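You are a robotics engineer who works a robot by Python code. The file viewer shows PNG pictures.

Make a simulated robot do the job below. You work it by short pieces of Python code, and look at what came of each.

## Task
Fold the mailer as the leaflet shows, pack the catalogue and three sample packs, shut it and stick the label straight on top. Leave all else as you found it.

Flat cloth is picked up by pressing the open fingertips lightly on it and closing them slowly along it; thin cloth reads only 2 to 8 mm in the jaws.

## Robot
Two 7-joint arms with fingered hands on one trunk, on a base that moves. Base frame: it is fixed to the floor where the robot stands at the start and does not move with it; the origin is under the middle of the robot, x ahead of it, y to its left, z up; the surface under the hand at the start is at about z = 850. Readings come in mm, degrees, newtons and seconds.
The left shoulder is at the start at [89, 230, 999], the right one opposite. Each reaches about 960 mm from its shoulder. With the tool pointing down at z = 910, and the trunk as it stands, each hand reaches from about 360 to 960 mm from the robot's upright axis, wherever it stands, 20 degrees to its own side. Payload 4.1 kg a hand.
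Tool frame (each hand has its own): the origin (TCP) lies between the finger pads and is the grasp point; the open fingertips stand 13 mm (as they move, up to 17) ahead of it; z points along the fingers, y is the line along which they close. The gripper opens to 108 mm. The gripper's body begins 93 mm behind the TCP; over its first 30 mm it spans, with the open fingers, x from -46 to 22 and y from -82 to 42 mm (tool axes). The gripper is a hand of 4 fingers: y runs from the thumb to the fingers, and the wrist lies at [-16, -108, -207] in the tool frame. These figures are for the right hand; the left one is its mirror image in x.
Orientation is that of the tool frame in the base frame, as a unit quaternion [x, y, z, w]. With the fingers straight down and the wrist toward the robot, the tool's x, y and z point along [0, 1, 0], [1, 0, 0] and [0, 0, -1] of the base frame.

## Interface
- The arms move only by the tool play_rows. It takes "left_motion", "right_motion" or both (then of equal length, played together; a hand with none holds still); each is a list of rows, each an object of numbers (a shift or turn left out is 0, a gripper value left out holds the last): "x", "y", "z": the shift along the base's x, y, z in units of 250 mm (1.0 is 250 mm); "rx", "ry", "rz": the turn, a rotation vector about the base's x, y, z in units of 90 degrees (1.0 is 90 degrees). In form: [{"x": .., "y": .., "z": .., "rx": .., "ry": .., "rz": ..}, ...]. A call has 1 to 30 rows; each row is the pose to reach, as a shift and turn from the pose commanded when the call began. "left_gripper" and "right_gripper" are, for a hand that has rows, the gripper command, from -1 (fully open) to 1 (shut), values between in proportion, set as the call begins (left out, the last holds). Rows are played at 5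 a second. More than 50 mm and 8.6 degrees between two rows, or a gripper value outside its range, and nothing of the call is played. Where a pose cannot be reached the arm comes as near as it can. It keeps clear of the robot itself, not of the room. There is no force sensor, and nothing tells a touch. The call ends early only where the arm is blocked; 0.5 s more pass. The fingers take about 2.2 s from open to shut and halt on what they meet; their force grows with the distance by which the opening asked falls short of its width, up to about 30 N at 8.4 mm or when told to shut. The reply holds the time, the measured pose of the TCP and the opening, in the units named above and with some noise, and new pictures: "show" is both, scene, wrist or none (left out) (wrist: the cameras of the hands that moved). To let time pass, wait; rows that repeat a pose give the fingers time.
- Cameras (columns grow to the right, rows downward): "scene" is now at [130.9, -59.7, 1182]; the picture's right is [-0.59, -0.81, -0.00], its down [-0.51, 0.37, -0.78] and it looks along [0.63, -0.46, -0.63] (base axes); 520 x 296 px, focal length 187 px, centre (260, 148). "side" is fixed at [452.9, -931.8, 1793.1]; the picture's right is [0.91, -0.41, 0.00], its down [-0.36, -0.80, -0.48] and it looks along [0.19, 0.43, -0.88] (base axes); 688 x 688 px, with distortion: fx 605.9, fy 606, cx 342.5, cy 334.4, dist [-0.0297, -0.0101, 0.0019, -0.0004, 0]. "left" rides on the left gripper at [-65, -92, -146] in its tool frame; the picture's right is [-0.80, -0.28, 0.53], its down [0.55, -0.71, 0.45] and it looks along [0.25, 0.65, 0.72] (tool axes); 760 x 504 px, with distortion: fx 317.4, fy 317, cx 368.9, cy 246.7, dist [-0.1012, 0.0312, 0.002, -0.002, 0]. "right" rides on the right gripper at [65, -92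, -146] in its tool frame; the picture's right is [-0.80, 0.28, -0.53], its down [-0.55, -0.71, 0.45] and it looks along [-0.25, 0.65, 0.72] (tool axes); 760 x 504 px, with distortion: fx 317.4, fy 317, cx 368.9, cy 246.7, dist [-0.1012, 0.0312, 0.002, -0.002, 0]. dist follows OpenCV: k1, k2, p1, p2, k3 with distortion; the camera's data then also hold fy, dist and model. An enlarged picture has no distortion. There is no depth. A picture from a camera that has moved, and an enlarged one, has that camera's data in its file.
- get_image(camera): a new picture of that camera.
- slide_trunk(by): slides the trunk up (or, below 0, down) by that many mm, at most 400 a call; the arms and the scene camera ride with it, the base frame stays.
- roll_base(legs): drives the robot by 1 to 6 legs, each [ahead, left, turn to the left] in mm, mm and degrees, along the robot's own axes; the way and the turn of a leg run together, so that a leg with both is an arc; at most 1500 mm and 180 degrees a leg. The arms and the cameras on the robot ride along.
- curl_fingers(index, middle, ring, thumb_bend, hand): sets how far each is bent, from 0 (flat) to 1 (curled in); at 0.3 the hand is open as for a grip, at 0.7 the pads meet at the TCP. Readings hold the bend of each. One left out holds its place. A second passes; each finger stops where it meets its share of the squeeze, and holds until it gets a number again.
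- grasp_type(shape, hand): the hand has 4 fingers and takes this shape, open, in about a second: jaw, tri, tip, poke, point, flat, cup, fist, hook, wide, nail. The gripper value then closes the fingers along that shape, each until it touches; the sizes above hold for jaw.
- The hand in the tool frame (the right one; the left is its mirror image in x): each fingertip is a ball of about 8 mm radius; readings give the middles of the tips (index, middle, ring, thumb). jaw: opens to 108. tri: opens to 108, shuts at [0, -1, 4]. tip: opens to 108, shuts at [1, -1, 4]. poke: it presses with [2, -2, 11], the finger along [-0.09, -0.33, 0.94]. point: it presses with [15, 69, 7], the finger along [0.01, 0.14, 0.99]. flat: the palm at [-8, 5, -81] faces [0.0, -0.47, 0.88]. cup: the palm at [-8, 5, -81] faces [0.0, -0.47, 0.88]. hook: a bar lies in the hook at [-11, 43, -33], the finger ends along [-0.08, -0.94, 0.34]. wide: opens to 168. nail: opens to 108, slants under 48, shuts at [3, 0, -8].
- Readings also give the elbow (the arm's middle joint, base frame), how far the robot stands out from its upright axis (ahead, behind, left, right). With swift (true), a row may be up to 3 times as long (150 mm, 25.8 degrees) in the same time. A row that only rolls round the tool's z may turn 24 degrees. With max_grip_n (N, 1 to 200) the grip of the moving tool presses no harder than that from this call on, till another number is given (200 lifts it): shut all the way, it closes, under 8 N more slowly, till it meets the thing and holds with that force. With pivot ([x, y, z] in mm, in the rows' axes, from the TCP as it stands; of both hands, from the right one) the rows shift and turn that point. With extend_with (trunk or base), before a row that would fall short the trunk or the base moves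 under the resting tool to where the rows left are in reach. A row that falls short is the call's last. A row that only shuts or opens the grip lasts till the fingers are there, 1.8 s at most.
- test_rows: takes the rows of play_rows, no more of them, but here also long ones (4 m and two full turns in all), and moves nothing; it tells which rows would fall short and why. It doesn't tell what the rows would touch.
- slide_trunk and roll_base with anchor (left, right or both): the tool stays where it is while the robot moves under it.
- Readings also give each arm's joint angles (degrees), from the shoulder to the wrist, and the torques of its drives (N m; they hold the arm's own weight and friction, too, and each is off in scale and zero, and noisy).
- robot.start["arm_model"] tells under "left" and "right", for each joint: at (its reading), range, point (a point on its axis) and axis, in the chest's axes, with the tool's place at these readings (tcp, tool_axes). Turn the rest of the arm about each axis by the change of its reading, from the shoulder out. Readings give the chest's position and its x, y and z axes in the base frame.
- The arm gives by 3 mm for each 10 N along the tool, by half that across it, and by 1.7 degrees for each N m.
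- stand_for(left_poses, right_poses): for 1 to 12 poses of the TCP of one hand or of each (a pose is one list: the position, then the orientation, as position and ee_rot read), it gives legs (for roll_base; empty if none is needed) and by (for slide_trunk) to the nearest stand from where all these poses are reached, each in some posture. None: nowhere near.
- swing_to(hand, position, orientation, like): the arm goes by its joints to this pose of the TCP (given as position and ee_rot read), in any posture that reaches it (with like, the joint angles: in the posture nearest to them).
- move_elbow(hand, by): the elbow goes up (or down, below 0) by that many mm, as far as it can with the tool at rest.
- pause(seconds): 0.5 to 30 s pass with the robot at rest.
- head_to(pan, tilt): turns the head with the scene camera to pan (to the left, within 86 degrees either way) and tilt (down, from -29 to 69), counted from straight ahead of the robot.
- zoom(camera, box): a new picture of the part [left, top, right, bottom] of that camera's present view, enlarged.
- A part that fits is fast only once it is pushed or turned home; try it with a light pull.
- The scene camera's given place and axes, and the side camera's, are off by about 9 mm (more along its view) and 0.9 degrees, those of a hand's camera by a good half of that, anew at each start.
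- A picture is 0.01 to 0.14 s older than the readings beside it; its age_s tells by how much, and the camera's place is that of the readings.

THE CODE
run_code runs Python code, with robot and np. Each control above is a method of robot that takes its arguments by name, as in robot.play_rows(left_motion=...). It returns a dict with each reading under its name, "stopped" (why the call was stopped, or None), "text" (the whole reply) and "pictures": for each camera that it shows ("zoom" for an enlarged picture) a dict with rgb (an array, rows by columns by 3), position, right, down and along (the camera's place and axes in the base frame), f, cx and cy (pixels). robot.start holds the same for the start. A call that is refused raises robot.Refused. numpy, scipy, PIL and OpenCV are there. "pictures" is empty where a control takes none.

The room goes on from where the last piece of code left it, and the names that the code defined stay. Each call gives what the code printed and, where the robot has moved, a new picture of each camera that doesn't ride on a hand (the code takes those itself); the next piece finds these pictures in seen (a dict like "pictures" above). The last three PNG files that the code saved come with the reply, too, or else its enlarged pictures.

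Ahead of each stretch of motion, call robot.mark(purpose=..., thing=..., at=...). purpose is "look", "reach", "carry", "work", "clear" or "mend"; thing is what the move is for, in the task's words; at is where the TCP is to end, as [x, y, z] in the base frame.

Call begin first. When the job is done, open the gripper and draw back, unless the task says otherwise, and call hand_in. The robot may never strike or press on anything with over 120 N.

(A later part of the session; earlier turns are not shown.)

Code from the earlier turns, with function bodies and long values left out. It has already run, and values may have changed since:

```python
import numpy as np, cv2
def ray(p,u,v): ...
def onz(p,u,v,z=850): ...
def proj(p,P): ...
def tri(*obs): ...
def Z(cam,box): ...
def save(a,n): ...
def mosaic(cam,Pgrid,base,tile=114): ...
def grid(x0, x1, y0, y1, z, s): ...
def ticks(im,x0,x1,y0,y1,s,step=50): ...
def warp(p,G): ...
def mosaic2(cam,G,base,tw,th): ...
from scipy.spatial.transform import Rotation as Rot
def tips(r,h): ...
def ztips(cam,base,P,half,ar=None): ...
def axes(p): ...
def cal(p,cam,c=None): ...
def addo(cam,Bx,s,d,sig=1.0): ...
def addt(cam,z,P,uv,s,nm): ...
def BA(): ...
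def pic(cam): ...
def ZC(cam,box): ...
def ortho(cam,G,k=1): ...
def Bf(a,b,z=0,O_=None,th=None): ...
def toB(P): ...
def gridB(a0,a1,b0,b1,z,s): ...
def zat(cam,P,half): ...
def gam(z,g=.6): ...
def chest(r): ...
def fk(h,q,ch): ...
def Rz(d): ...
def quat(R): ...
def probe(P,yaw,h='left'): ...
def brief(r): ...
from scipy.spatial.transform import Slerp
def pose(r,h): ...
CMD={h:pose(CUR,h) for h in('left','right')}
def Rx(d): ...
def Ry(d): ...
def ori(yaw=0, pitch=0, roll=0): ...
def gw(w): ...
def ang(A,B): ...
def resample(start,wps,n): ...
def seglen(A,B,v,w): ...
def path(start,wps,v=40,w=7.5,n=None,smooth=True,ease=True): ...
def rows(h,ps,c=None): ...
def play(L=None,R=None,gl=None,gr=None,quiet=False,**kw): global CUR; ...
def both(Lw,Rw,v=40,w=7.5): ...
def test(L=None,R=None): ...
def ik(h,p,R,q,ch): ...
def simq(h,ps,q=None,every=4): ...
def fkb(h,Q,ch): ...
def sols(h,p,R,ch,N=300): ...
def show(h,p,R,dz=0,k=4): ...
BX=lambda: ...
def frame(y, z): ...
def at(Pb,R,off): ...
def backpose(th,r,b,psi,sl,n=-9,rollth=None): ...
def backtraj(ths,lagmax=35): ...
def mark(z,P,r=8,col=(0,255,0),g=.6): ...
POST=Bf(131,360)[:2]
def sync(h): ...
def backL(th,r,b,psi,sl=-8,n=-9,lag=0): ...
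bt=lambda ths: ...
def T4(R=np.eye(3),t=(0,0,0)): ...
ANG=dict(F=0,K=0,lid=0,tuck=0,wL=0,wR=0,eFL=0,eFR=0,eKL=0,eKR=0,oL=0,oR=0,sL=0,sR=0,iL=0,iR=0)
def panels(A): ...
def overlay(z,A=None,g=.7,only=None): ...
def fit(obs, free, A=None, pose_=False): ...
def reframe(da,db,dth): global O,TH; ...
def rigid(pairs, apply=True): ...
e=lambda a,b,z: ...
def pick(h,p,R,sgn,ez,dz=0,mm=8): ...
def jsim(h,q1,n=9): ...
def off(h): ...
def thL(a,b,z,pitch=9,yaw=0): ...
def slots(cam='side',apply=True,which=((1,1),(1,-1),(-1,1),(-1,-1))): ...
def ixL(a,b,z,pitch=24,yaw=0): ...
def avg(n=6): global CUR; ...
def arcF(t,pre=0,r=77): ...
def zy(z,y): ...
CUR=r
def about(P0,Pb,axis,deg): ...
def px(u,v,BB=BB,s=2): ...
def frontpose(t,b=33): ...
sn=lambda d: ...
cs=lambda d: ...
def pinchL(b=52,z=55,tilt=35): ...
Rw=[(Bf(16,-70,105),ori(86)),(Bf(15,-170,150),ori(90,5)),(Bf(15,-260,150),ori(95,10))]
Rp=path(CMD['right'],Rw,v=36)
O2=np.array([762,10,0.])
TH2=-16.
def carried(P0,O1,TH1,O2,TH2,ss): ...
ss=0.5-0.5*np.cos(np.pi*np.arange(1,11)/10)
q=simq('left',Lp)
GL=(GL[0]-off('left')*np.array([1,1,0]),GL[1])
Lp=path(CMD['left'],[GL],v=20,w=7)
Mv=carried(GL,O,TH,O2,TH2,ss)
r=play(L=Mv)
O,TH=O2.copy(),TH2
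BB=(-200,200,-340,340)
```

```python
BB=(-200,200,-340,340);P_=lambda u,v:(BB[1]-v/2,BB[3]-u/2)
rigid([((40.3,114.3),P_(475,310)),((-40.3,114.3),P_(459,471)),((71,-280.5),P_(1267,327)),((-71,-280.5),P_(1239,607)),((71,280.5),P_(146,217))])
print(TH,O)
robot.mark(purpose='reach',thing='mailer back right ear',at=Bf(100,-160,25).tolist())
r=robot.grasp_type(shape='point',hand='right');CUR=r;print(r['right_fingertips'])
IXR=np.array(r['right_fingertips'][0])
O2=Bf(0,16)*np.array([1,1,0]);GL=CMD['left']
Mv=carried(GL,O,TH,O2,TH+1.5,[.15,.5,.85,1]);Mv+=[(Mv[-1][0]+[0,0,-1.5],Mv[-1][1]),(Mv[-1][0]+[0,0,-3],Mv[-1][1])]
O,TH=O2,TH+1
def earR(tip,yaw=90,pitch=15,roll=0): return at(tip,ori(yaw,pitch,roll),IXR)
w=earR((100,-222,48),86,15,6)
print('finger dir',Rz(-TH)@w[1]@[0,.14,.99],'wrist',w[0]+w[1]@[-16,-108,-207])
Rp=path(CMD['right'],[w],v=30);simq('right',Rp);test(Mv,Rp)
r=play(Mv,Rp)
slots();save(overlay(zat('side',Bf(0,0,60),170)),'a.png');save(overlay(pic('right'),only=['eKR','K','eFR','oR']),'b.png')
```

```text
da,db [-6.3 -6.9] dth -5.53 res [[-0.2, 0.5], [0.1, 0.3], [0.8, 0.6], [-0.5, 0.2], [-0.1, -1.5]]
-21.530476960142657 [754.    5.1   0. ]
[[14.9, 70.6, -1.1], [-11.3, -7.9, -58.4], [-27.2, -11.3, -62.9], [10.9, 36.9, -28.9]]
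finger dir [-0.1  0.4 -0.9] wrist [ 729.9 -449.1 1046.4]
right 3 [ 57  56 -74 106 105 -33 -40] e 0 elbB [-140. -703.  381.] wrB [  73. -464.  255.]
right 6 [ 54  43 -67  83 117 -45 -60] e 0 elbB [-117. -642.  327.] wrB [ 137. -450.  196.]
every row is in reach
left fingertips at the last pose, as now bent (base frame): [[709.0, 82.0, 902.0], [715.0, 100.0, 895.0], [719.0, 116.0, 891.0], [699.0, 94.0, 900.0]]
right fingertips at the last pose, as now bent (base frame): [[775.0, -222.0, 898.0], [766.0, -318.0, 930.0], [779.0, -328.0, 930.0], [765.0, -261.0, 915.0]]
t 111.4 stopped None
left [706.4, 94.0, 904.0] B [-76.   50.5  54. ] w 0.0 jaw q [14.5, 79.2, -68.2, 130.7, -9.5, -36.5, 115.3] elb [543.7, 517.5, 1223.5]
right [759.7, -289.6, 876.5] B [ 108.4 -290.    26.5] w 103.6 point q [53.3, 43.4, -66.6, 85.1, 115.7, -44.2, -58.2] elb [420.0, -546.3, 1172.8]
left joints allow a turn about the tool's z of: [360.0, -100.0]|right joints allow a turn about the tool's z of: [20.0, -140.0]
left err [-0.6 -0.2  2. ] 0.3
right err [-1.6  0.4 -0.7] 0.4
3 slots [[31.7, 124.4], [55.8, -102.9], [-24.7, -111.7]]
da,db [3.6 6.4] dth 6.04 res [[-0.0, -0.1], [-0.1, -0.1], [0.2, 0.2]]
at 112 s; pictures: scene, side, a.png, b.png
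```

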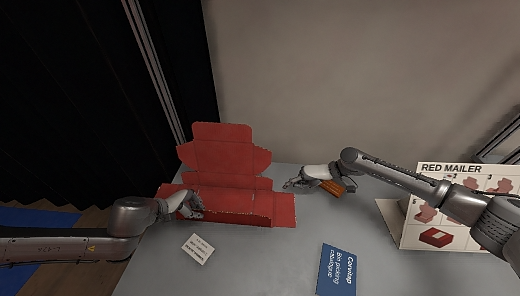

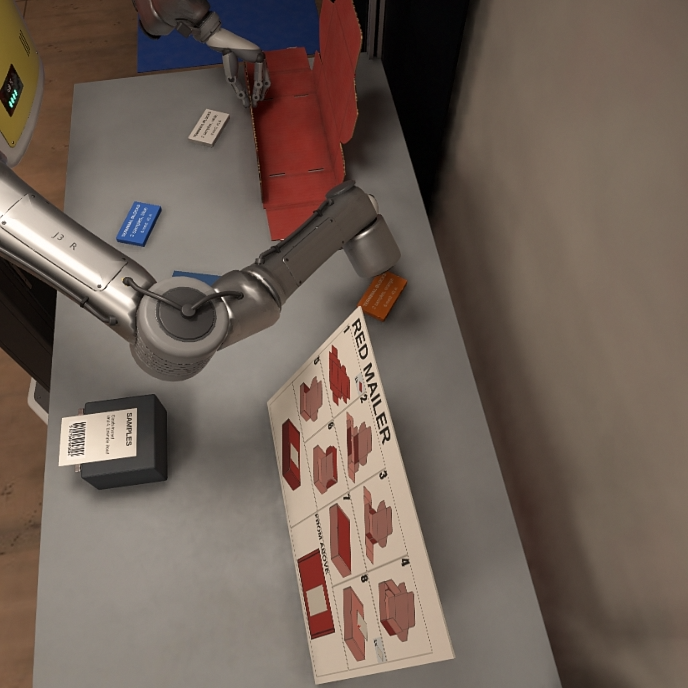

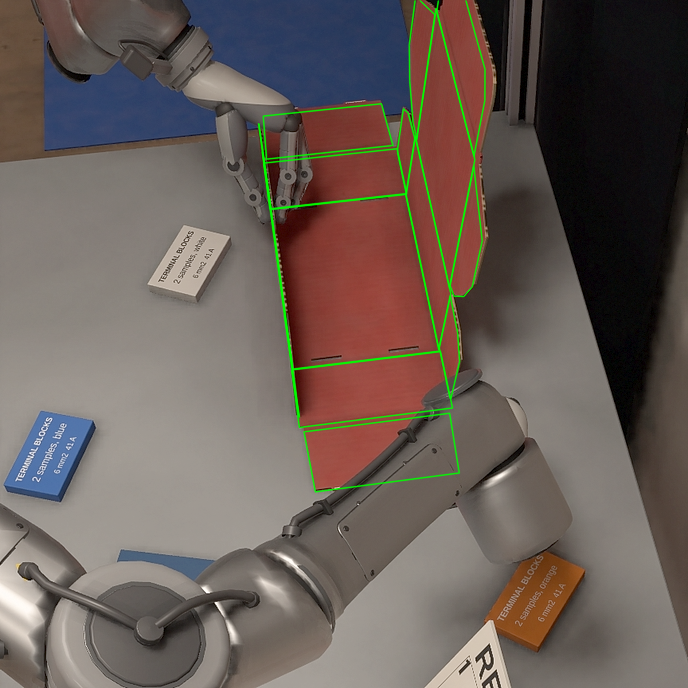

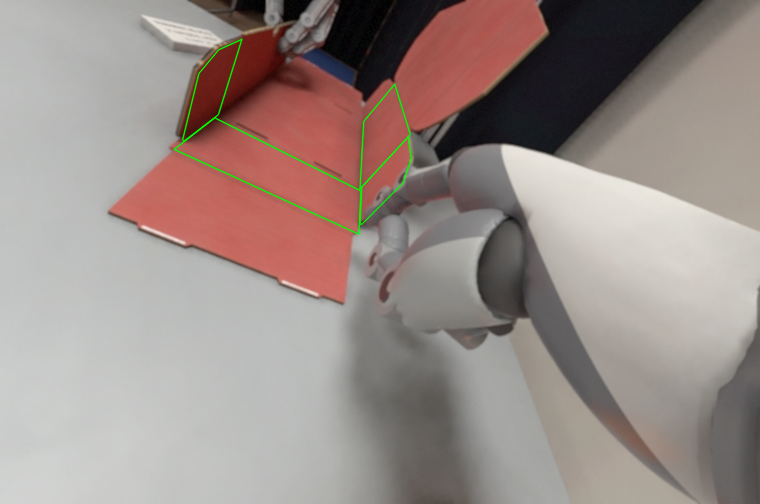

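```python
print(TH,O,toB(tips(CUR,'right'))[0])
def earpath(h,back,es,rho=57.6,z=(20,30)):
    s=1 if h=='left' else -1;out=[]
    for e_ in es:
        ps=np.radians(e_-8.5)
        a=(80-rho*np.sin(ps)) if back else (-76.7+rho*np.sin(ps));b=s*(118+rho*np.cos(ps));zz=np.interp(e_,[50,120],z)
        if back: yaw=np.interp(e_,[0,90,140],[YW0[h],72,64]);ro=np.interp(e_,[0,70],[RO0[h],0])
        else: yaw=90;ro=np.interp(e_,[0,70],[-4,0])
        p,R=at((a,b,zz),ori(-s*yaw,15,-s*ro),IX[h]);out.append((p-OFF[h],R))
    return out
IX={'right':IXR};YW0={'right':85};RO0={'right':8};OFF={'right':off('right')}
T=earpath('right',1,[-10,0,12,26,41,57,73,89,104,118,130,139,144])
pre=path(CMD['right'],[earR((98,-208,28),85,15,8),T[0]],v=25)
test(R=pre+T[1:]);simq('right',pre+T[1:])
robot.mark(purpose='work',thing='mailer back right ear',at=T[-1][0].tolist())
r=play(R=pre+T[1:])
A=dict(ANG);A.update(eKR=140,K=78)
save(overlay(zat('side',Bf(20,-60,40),90),A),'a.png');save(overlay(pic('right'),A,only=['eKR','K','eFR','oR']),'b.png');save(cv2.resize(overlay(zat('scene',Bf(20,-60,40),60),A,only=['eKR','K','floor']),None,fx=2,fy=2),'c.png')
```

```text
-14.494656669840989 [765.5  24.8   0. ] [  69.  -240.5   46.3]
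every row is in reach
right fingertips at the last pose, as now bent (base frame): [[783.0, -62.0, 878.0], [746.0, -146.0, 918.0], [755.0, -160.0, 923.0], [761.0, -95.0, 898.0]]
right 3 [ 57  27 -64  62 118 -55 -68] e 0 elbB [-146. -538.  301.] wrB [ 139. -402.  167.]
right 7 [ 55  39 -76  90 105 -31 -47] e 0 elbB [-178. -611.  315.] wrB [  50. -397.  171.]
right 11 [ 47  38 -79 104  49 -25   6] e 0 elbB [-209. -611.  269.] wrB [ -25. -336.  181.]
right 15 [ 43  31 -73 101  38 -32  14] e 0 elbB [-218. -576.  230.] wrB [ -30. -294.  183.]
t 116.0 stopped None
left [707.6, 93.4, 904.6] B [-73.2  52.   54.6] w 0.0 jaw q [14.5, 79.2, -68.2, 130.7, -9.4, -36.6, 115.4] elb [544.8, 518.2, 1223.0]
right [752.3, -119.6, 859.8] B [  23.4 -143.1    9.8] w 103.6 point q [41.3, 30.0, -71.2, 101.8, 37.9, -33.4, 12.8] elb [402.0, -475.3, 1073.9]
right joints allow a turn about the tool's z of: [80.0, -20.0]
right err [-1.4  2.  -1.5] 0.3
at 116 s; pictures: scene, side, a.png, b.png, c.png
```

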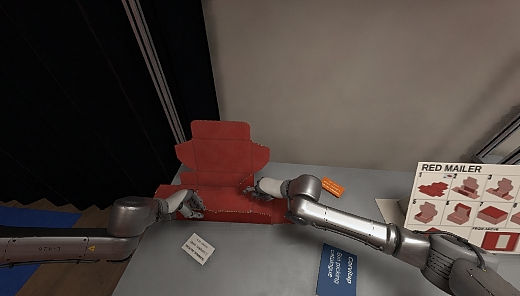

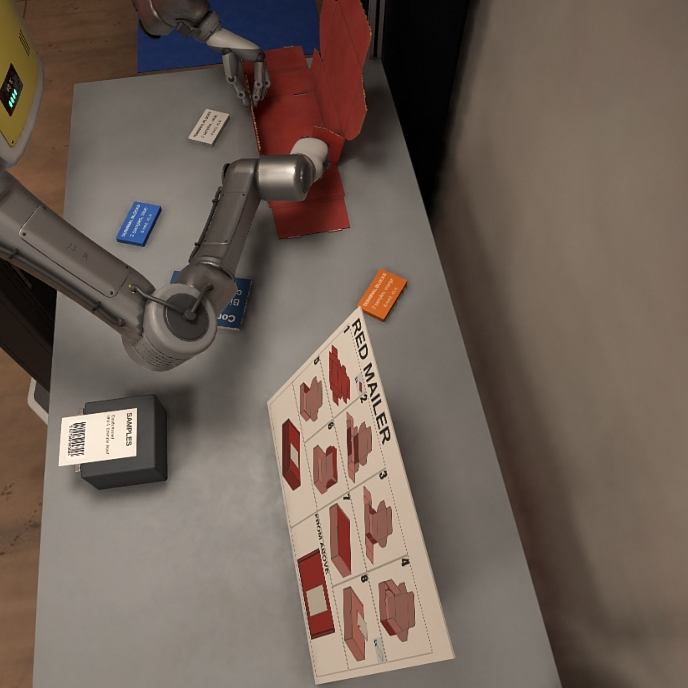

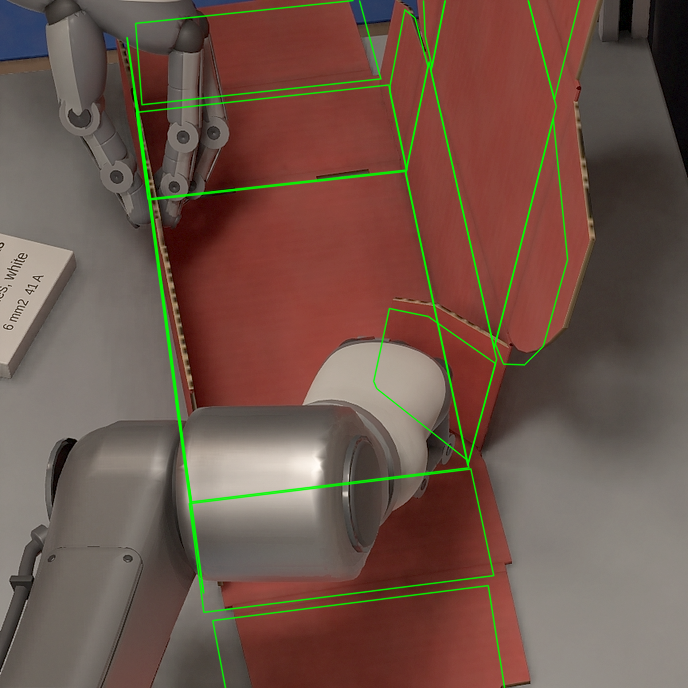

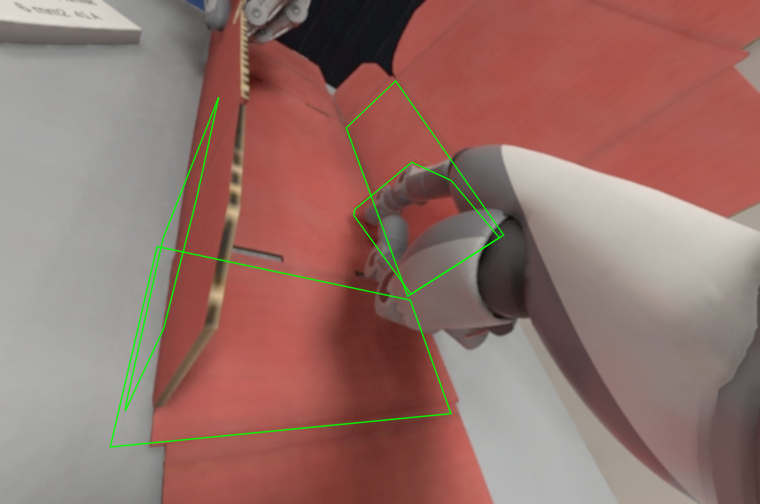

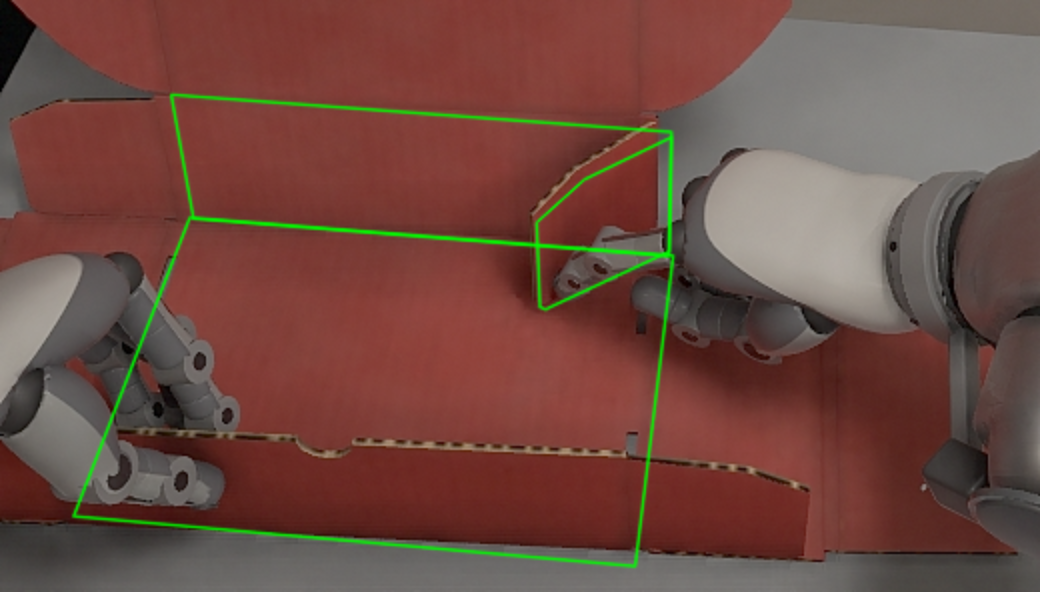

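```python
zs=zat('side',Bf(20,-60,40),90);zc=zat('scene',Bf(20,-60,40),60)
A,d=fit([(zs,'oR',2,511,562),(zs,'oR',1,225,607),(zs,'iR',2,529,683),(zc,'eKR',5,655/2,122/2),(zc,'eKR',3,532/2,216/2),(zs,'eKR',3,394,298),(zs,'eKR',5,508,346),(zs,'eKR',4,434,303),(zc,'eFR',3,808/2,488/2),(zs,'eKL',3,405,8),(zc,'eKL',3,12/2,120/2)],['K','eKR','F'],A,True)
print(toB(tips(CUR,'right'))[0])
```

```text
{'K': 77.6, 'eKR': 136.3, 'F': 89.8, 'da': 4.2, 'db': 4.7, 'dth': 1.9} res mm [-0.2  0.1 -0.9 -0.5  0.   0.4  0.3 -0.7 -0.7 -1.3  0.2  2.1  0.3  2.4
  1.2  2.4 -1.2 -0.  -3.1 -3.8 -0.1 -1.9]
[ 38.5 -78.1  28.6]
at 116 s; pictures: 603_zoom.png, 605_zoom.png
```

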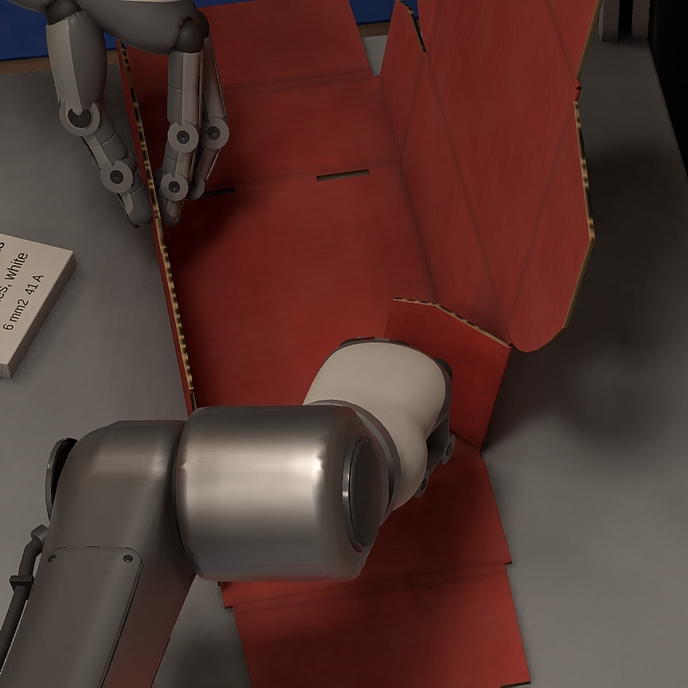

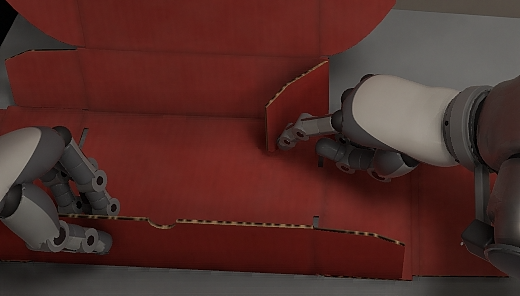

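```python
reframe(*d);ANG.update(K=79,eKR=90,F=90)
T=earpath('right',1,[142,128,108,88,76],z=(28,30))
F0=earpath('right',0,[-11])[0]
pre=path(T[-1],[earR((-8,-196,30),84,15,0),earR((-70,-212,28),90,15,-2),earR((-98,-205,24),90,15,-4),F0],v=32)
test(R=T+pre)
robot.mark(purpose='reach',thing='mailer front right ear',at=F0[0].tolist())
r=play(L=[(CMD['left'][0]+[0,0,-2],CMD['left'][1])],R=T+pre)
slots();save(overlay(zat('side',Bf(0,-60,40),90)),'a.png');save(cv2.resize(overlay(zat('scene',Bf(0,-60,40),60),only=['eKR','K','floor','eFR']),None,fx=2,fy=2),'c.png')
print(toB(tips(CUR,'right'))[0])
```

```text
every row is in reach
right fingertips at the last pose, as now bent (base frame): [[640.0, -122.0, 870.0], [641.0, -213.0, 909.0], [655.0, -222.0, 916.0], [633.0, -161.0, 888.0]]
t 119.0 stopped None
left [707.5, 93.3, 904.1] B [-75.9  49.7  54.1] w 0.0 jaw q [14.4, 79.2, -68.1, 130.7, -9.4, -36.6, 115.4] elb [544.8, 518.2, 1223.0]
right [641.1, -188.8, 850.8] B [ -79.2 -240.1    0.8] w 103.6 point q [57.1, 48.5, -92.5, 113.4, 84.3, -16.3, -35.8] elb [406.8, -564.1, 1197.7]
left joints allow a turn about the tool's z of: [360.0, -100.0]|right joints allow a turn about the tool's z of: [0.0, 0.0]
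left err [ 0.6 -0.6  4.1] 0.3
right err [ 0.3  0.9 -1.5] 0.4
3 slots [[38.6, 113.8], [40.0, -114.6], [-40.9, -115.6]]
da,db [-1.1 -0.8] dth 0.36 res [[-0.1, -0.0], [-0.1, -0.2], [0.2, 0.2]]
[ -93.8 -174.    16.9]
at 119 s; pictures: scene, side, a.png, c.png
```

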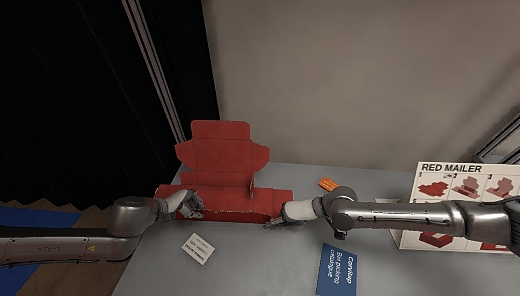

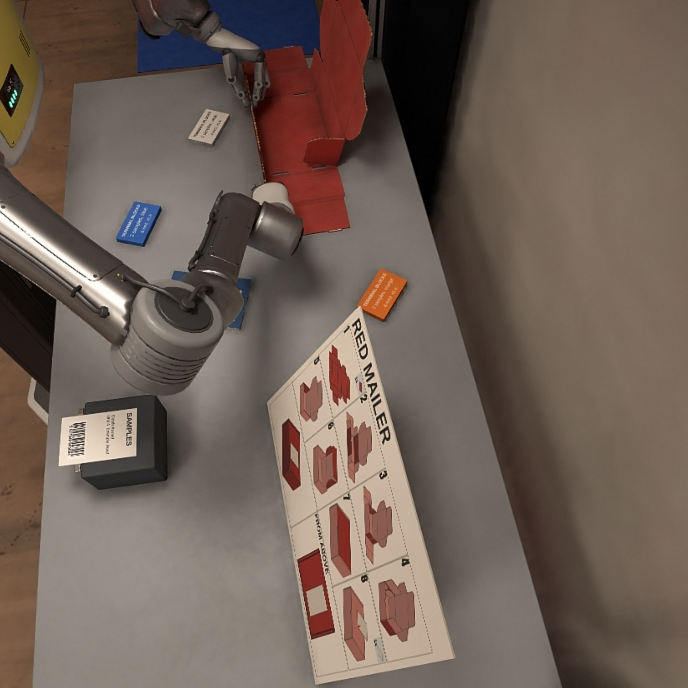

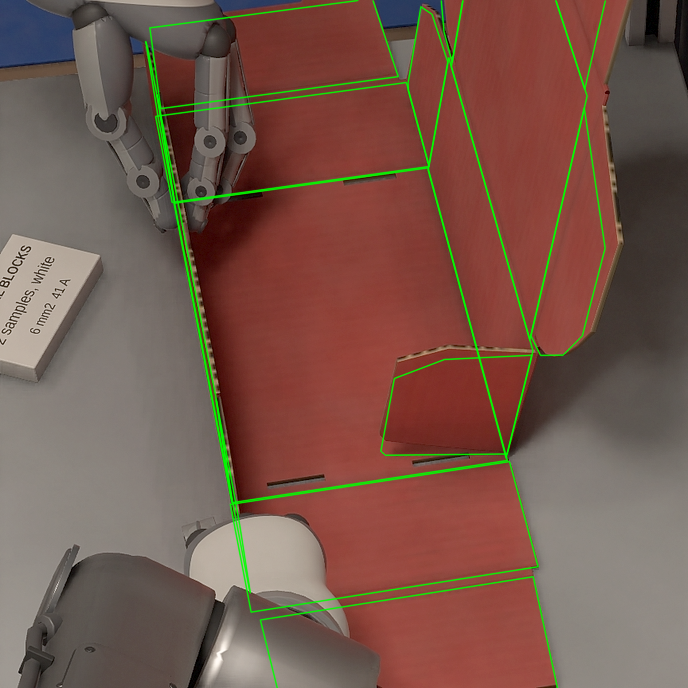

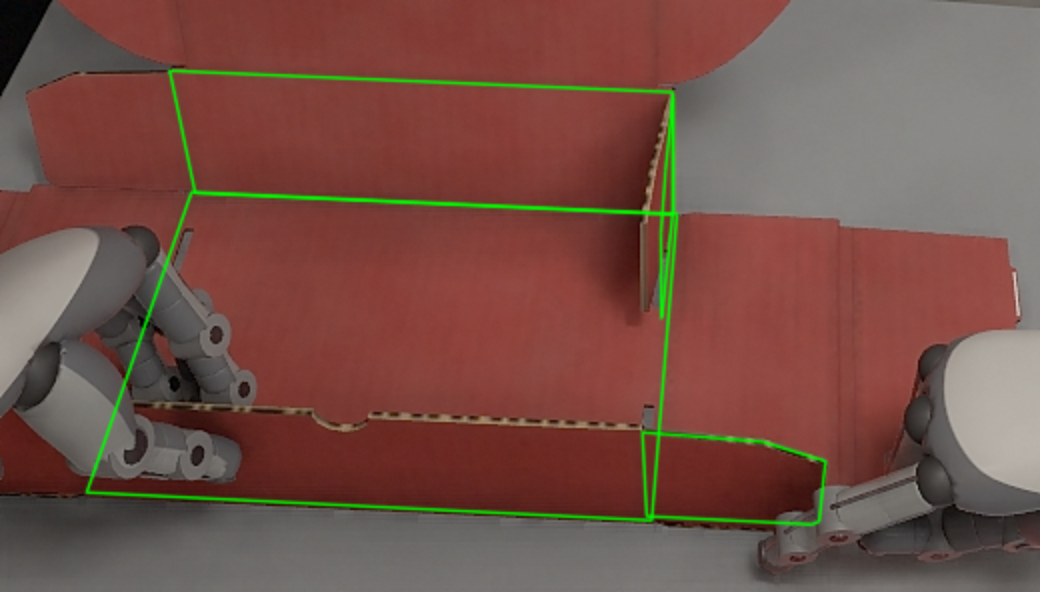

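```python
ANG.update(eKR=96,K=77.5);OFF['right']=off('right')
T=earpath('right',0,[0,12,26,41,57,73,89,104,118,130,138],z=(22,28));test(R=T)
robot.mark(purpose='work',thing='mailer front right ear',at=T[-1][0].tolist())
r=play(R=T,quiet=True)
A=dict(ANG);A.update(eFR=136)
slots();zs=zat('side',Bf(0,-60,40),90);save(overlay(zs,A),'a.png');zc=zat('scene',Bf(0,-60,40),60);save(cv2.resize(overlay(zc,A,only=['eKR','K','floor','eFR']),None,fx=2,fy=2),'c.png')
print(toB(tips(CUR,'right'))[0])
```

```text
every row is in reach
right fingertips at the last pose, as now bent (base frame): [[719.0, -48.0, 877.0], [726.0, -139.0, 917.0], [740.0, -148.0, 922.0], [714.0, -88.0, 897.0]]
right err [-1.  -0.3 -0.1] 0.6
1 slots [[40.4, 114.6]]
[-32.1 -84.3  28.2]
at 122 s; pictures: scene, side, a.png, c.png
```

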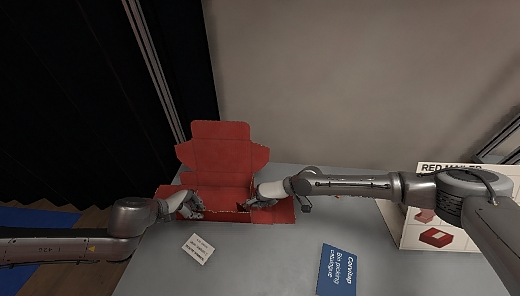

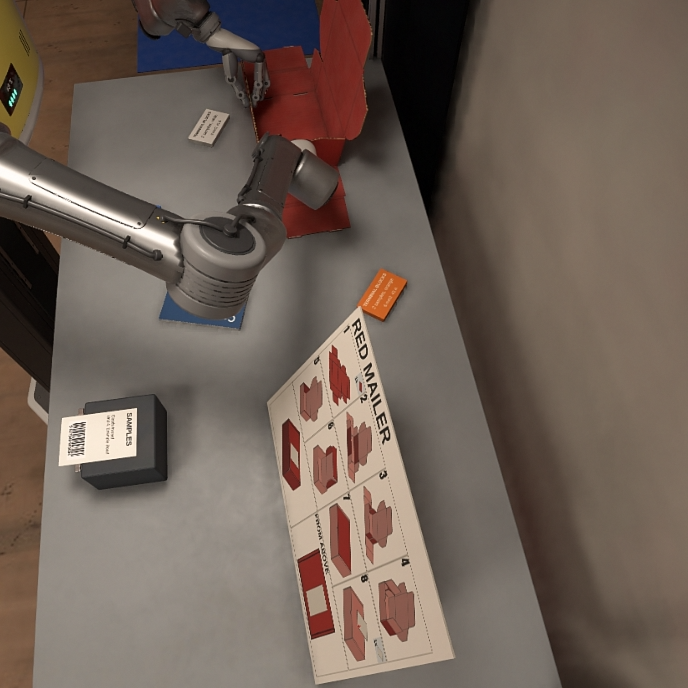

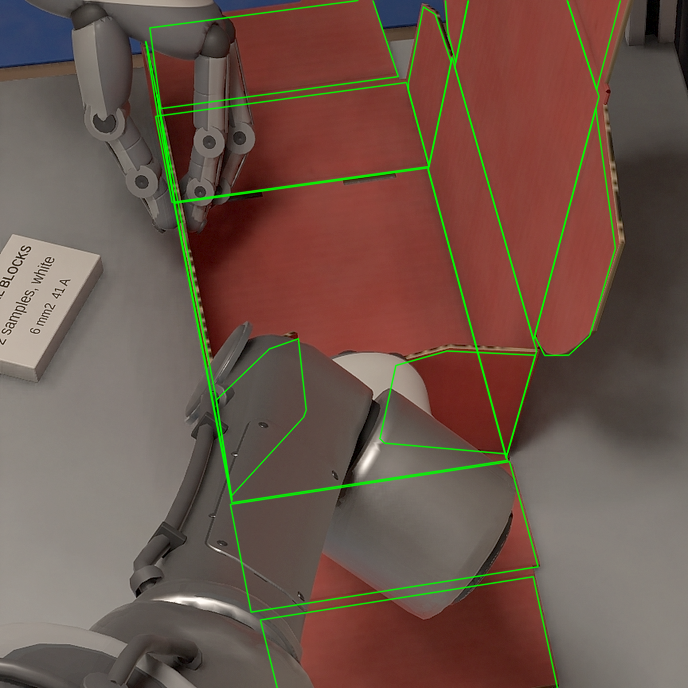

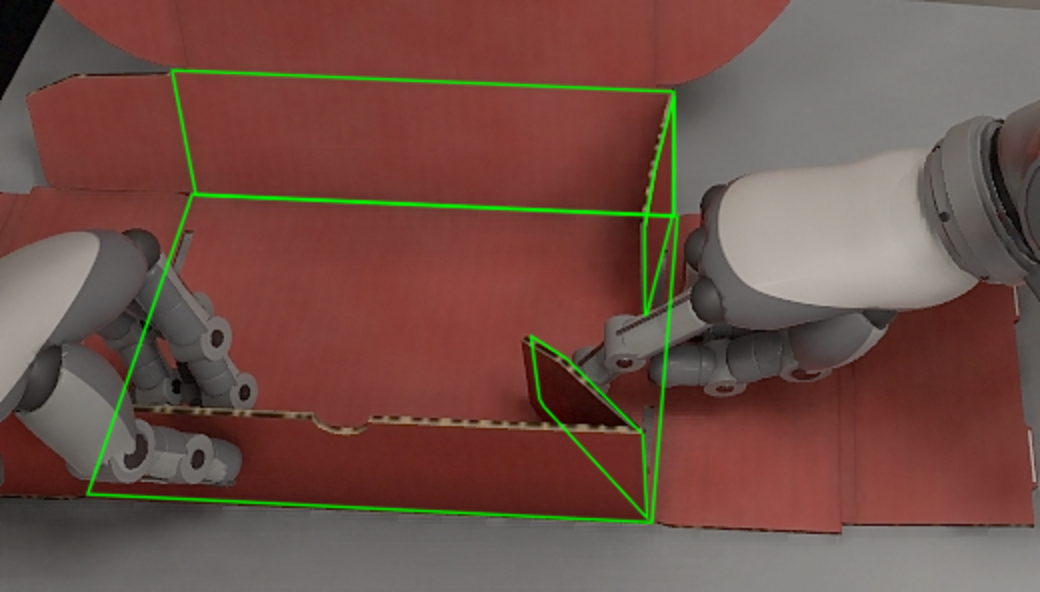

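```python
def pinchR(b=-42,z=55,tilt=28): return (Bf(-76.3,b,z),zy((0,sn(tilt),-cs(tilt)),(1,0,0)))
GR=pinchR();preR=(GR[0]-GR[1][:,2]*62,GR[1])
T=earpath('right',0,[124,104,86],z=(28,28))
w1=earR((-20,-160,62),86,13,0);w2=(Bf(-50,-185,125),Slerp([0,1],Rot.from_matrix([w1[1],GR[1]]))(.4).as_matrix())
Rp=T+path(T[-1],[w1,w2,preR],v=38,w=8);simq('right',Rp+[GR]);test(R=Rp+[GR])
for p,R in Rp[3::2]: print([toB(p+R@np.array(o)).round().tolist() for o in CUR['right_fingertips']])
```

```text
right 3 [ 63  43 -86 101 108 -27 -49] e 0 elbB [-188. -614.  365.] wrB [   3. -376.  206.]
right 7 [ 59  50 -85 120  50 -24  26] e 0 elbB [-224. -657.  368.] wrB [ -68. -365.  281.]
right 11 [ 40  36 -69 126  23 -54  63] e 0 elbB [-264. -604.  240.] wrB [-133. -294.  291.]
right 15 [ 33  19 -68 123   6 -78  85] e 0 elbB [-284. -500.  164.] wrB [-177. -204.  287.]
right 17 [ 29  12 -72 111  -2 -74  91] e 0 elbB [-306. -455.  139.] wrB [-185. -154.  230.]
every row is in reach
right fingertips at the last pose, as now bent (base frame): [[754.0, 1.0, 911.0], [670.0, -32.0, 953.0], [663.0, -48.0, 952.0], [718.0, -7.0, 935.0]]
[[-18.0, -154.0, 47.0], [3.0, -243.0, 89.0], [18.0, -249.0, 94.0], [-18.0, -195.0, 68.0]]
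[[-19.0, -159.0, 88.0], [-11.0, -250.0, 128.0], [4.0, -259.0, 133.0], [-24.0, -199.0, 109.0]]
[[-21.0, -141.0, 130.0], [-31.0, -234.0, 167.0], [-19.0, -246.0, 170.0], [-34.0, -181.0, 150.0]]
[[-16.0, -121.0, 143.0], [-46.0, -210.0, 178.0], [-37.0, -225.0, 180.0], [-36.0, -157.0, 163.0]]
[[-9.0, -103.0, 141.0], [-57.0, -183.0, 176.0], [-51.0, -200.0, 176.0], [-35.0, -133.0, 161.0]]
[[-5.0, -84.0, 133.0], [-68.0, -153.0, 171.0], [-67.0, -171.0, 170.0], [-37.0, -109.0, 156.0]]
[[-6.0, -67.0, 123.0], [-79.0, -123.0, 163.0], [-81.0, -141.0, 162.0], [-40.0, -86.0, 147.0]]
at 122 s; pictures: scene, side
```

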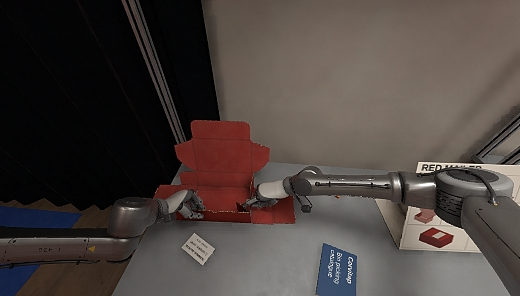

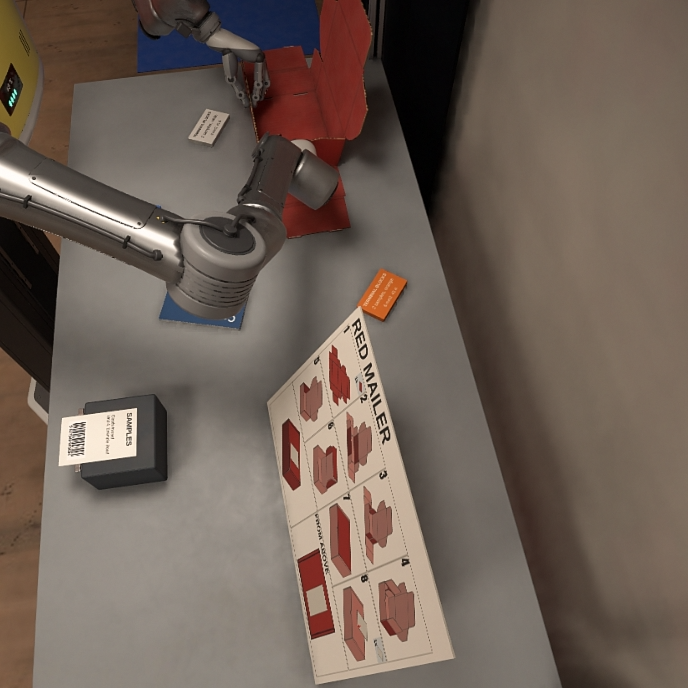

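```python
robot.mark(purpose='reach',thing='mailer front wall, to hold it',at=GR[0].tolist())
r=play(R=Rp,quiet=True)
r=robot.grasp_type(shape='jaw',hand='right');CUR=r
GR=(GR[0]-off('right')*np.array([1,1,0]),GR[1])
r=play(R=path(CMD['right'],[GR],v=14),gr=gw(24),quiet=True)
r=play(R=[GR],gr=1,max_grip_n=20,quiet=True);print(r['right_fingertips'])
r=play(L=[(CMD['left'][0]+[0,0,3],CMD['left'][1])]*2,R=[(GR[0]+[0,0,-2.5],GR[1]),(GR[0]+[0,0,-4.5],GR[1])],gl=gw(30))
ANG.update(eFR=92);slots()
zs=zat('side',Bf(0,0,40),130);save(overlay(zs),'a.png');zc=zat('scene',Bf(0,0,40),70);save(cv2.resize(overlay(zc,only=['eKR','K','floor','eFR']),None,fx=2,fy=2),'c.png')
```

```text
right err [-0.5  0.5 -1.1] 0.5
right err [-1.   0.9 -1.1] 0.2
right err [-1.6  0.4 -0.1] 0.2
[[7.2, 8.4, 5.6], [-9.0, 8.8, 3.9], [-27.1, 8.5, 1.1], [1.5, -6.6, 3.1]]
t 130.6 stopped None
left [706.5, 95.1, 904.0] B [-75.8  52.4  54. ] w 4.9 jaw q [14.7, 79.1, -68.4, 130.8, -9.1, -36.9, 115.1] elb [544.2, 513.7, 1226.8]
right [685.8, 2.1, 903.1] B [-76.4 -42.8  53.1] w 0.5 jaw q [27.1, 10.2, -71.0, 111.0, -3.4, -74.3, 88.3] elb [364.0, -346.2, 980.4]
left joints allow a turn about the tool's z of: [360.0, -100.0]|right joints allow a turn about the tool's z of: [30.0, -280.0]
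left err [-0.8  1.   1. ] 0.3
right err [-0.3 -0.4  2.6] 0.3
2 slots [[40.4, 113.3], [38.6, -115.0]]
da,db [-0.8 -0.5] dth -0.47 res [[0.0, 0.1], [-0.0, -0.1]]
at 131 s; pictures: scene, side, a.png, c.png
```

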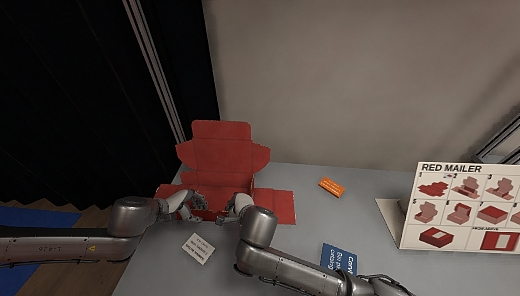

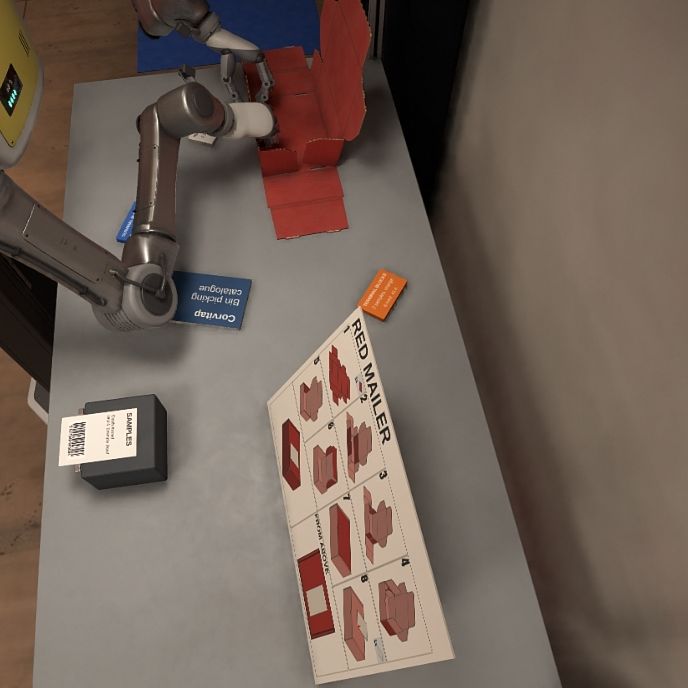

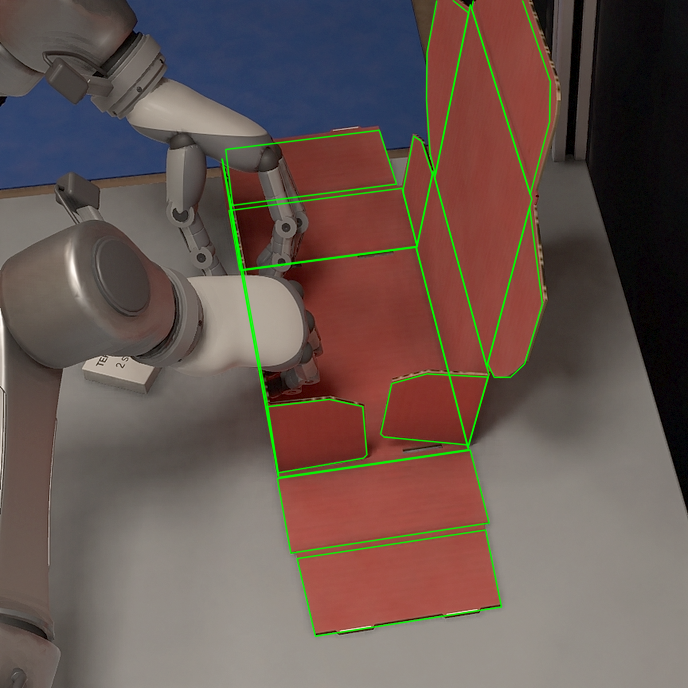

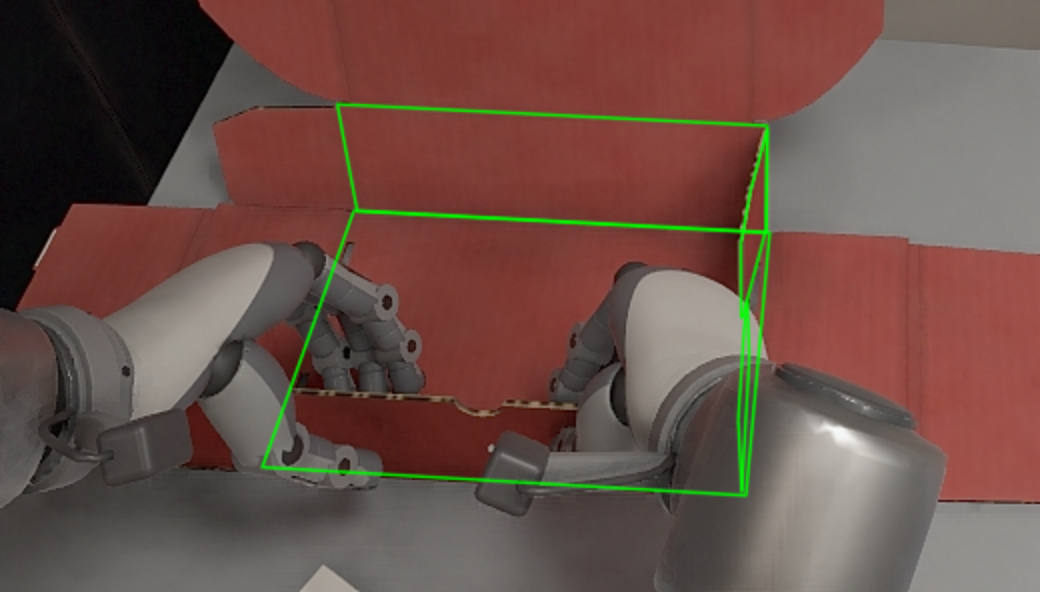

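```python
IX['left']=np.array([-15,70.5,-1]);YW0['left']=72;RO0['left']=14;OFF['left']=off('left')
def earL(tip,yaw=90,pitch=15,roll=0):
    p,R=at(tip,ori(-yaw,pitch,-roll),IX['left']);return p-OFF['left'],R
GL=CMD['left'];up=(GL[0]-GL[1][:,2]*58,GL[1])
F0=earpath('left',0,[-11],z=(22,28))[0]
preF=earL((-104,205,60),84,15,-4)
mid=(Bf(-95,185,125),Slerp([0,1],Rot.from_matrix([GL[1],preF[1]]))(.45).as_matrix())
L1=path(GL,[up,mid,(preF[0]+[0,0,25],preF[1])],v=38,w=8)
L2=path(L1[-1],[earL((-100,186,32),88,15,-4),F0],v=30)
L3=earpath('left',0,[0,12,26,41,57,73,89,104,118,129,136,122,102,84],z=(22,28))
K0=earpath('left',1,[-12])[0]
L4=path(L3[-1],[earL((0,185,30),86,15,3),earL((70,212,28),78,15,10),earL((101,204,24),72,15,14),K0],v=32)
L5=earpath('left',1,[0,12,26,41,57,73,89,104,118,130,139])
simq('left',L1+L2+L3+L4+L5,every=3)
test(L=L1+L2+L3);print('finger',Rz(-TH)@K0[1]@[0,.14,.99], 'post',toB(np.r_[POST,850]),'cam',toB(K0[0]+K0[1]@[-65,-92,-146]),'ringMCP',toB(K0[0]+K0[1]@[40,31,-86]))
```

```text
left 2 [ 14  91 -65 134  -9 -27 116] e 0 elbB [-344.  448.  452.] wrB [-178.  203.  289.]
left 5 [-20  93 -25 119 -33   7 119] e 0 elbB [-412.  459.  465.] wrB [-175.  295.  295.]
left 8 [-27  84 -10 106 -35  34  96] e 0 elbB [-447.  458.  425.] wrB [-156.  368.  287.]
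left 11 [-19  79 -14  93 -39  54  77] e 0 elbB [-435.  452.  387.] wrB [-128.  414.  259.]
left 14 [-10  74 -21  82 -44  64  64] e 0 elbB [-410.  439.  344.] wrB [-104.  427.  212.]
left 17 [ -1  68 -28  76 -49  66  63] e 0 elbB [-373.  419.  307.] wrB [-68. 400. 175.]
left 20 [  9  65 -32  68 -50  71  66] e 0 elbB [-330.  403.  295.] wrB [-20. 392. 174.]
left 23 [ 15  63 -35  68 -53  70  71] e 0 elbB [-301.  387.  286.] wrB [ 12. 353. 177.]
left 26 [ 14  62 -36  74 -55  65  76] e 0 elbB [-303.  386.  283.] wrB [  5. 314. 180.]
left 29 [ 15  62 -36  69 -53  69  73] e 0 elbB [-299.  385.  285.] wrB [ 13. 340. 178.]
left 32 [ 17  63 -36  57 -50  77  68] e 0 elbB [-290.  386.  293.] wrB [ 23. 407. 180.]
left 35 [ 39  50 -46  13 -49  93  65] e 0 elbB [-173.  293.  286.] wrB [100. 445. 168.]
left 38 [ 33  51 -39  27 -53  86  76] e 0 elbB [-200.  312.  273.] wrB [ 97. 410. 158.]
left 41 [ 17  59 -31  55 -53  70  80] e 0 elbB [-286.  370.  271.] wrB [ 30. 396. 168.]
left 44 [  8  61 -27  73 -55  57  84] e 0 elbB [-333.  391.  273.] wrB [-16. 351. 177.]
left 47 [  6  61 -28  82 -59  46  94] e 0 elbB [-342.  393.  271.] wrB [-33. 306. 182.]
left 48 [  6  61 -28  82 -60  44  96] e 0 elbB [-340.  391.  270.] wrB [-33. 297. 182.]
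every row is in reach
left fingertips at the last pose, as now bent (base frame): [[794.0, 202.0, 857.0], [812.0, 200.0, 856.0], [829.0, 198.0, 860.0], [813.0, 243.0, 846.0]]
finger [-0.1 -0.4 -0.9] post [230.  214.9   0. ] cam [ 27.5 353.7 124.5] ringMCP [154.  247.2  75.6]
at 131 s; pictures: scene, side
```

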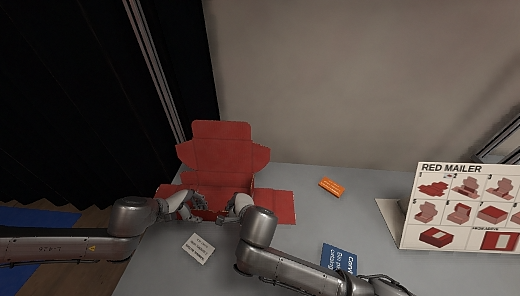

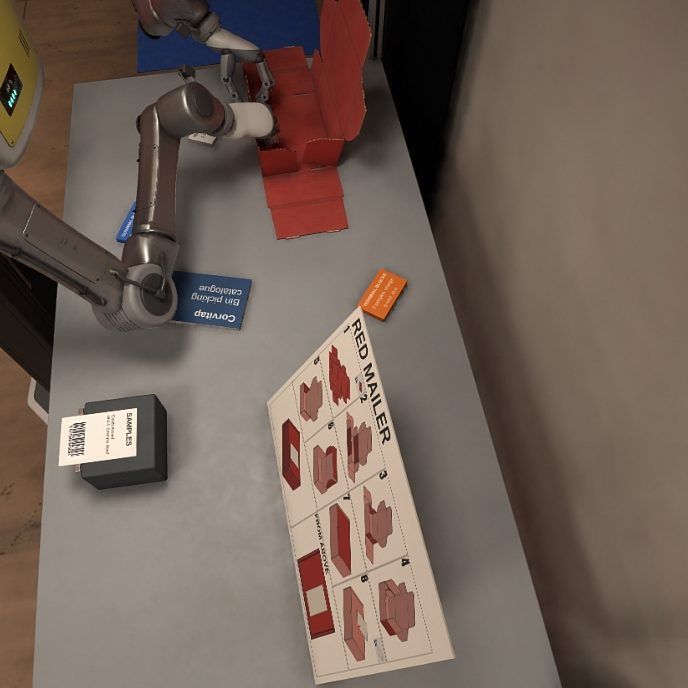

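```python
robot.mark(purpose='reach',thing='mailer front left ear',at=F0[0].tolist())
r=play(L=L1)
r=robot.grasp_type(shape='point',hand='left');CUR=r;print(r['left_fingertips']);IX['left']=np.array(r['left_fingertips'][0]);OFF['left']=off('left')
F0=earpath('left',0,[-11],z=(22,28))[0]
L2=path(CMD['left'],[earL((-100,186,32),88,15,-4),F0],v=30)
L3=earpath('left',0,[0,12,26,41,57,73,89,104,118,129,136],z=(22,28));test(L=L2+L3)
robot.mark(purpose='work',thing='mailer front left ear',at=L3[-1][0].tolist())
r=play(L=L2+L3)
A=dict(ANG);A.update(eFL=136)
zs=zat('side',Bf(0,60,40),90);save(overlay(zs,A),'a.png');zc=zat('scene',Bf(0,60,40),60);save(cv2.resize(overlay(zc,A,only=['eKL','K','floor','eFL']),None,fx=2,fy=2),'c.png')
print(toB(tips(CUR,'left'))[0])
```

```text
t 134.2 stopped None
left [735.7, 314.3, 914.5] B [-95.2 272.6  64.5] w 31.4 jaw q [-14.1, 76.4, -17.0, 85.5, -41.8, 62.6, 65.5] elb [455.6, 552.9, 1218.2]
right [686.1, 1.9, 903.1] B [-74.9 -43.   53.1] w 0.0 jaw q [27.3, 10.5, -71.2, 111.0, -3.3, -74.2, 88.7] elb [366.0, -345.7, 981.7]
left joints allow a turn about the tool's z of: [310.0, -210.0]
left err [ 0.2 -0.7 -1.3] 0.1
[[-14.8, 73.3, -2.9], [11.0, -9.2, -55.5], [26.7, -10.8, -65.0], [-12.3, 35.1, -29.1]]
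every row is in reach
left fingertips at the last pose, as now bent (base frame): [[756.0, 116.0, 879.0], [802.0, 201.0, 908.0], [818.0, 201.0, 917.0], [769.0, 156.0, 894.0]]
t 139.1 stopped None
left [786.5, 181.8, 856.9] B [-16.5 154.5   6.9] w 103.8 point q [12.9, 63.0, -36.2, 75.4, -53.8, 64.5, 75.5] elb [551.3, 473.7, 1138.4]
right [686.1, 2.0, 902.9] B [-74.9 -43.   52.9] w 0.0 jaw q [27.3, 10.4, -71.2, 111.0, -3.4, -74.3, 88.7] elb [363.9, -347.9, 979.8]
left joints allow a turn about the tool's z of: [360.0, -60.0]
left err [ 0.3  1.2 -0.1] 0.2
[-29.9  89.   24.5]
at 139 s; pictures: scene, side, a.png, c.png
```

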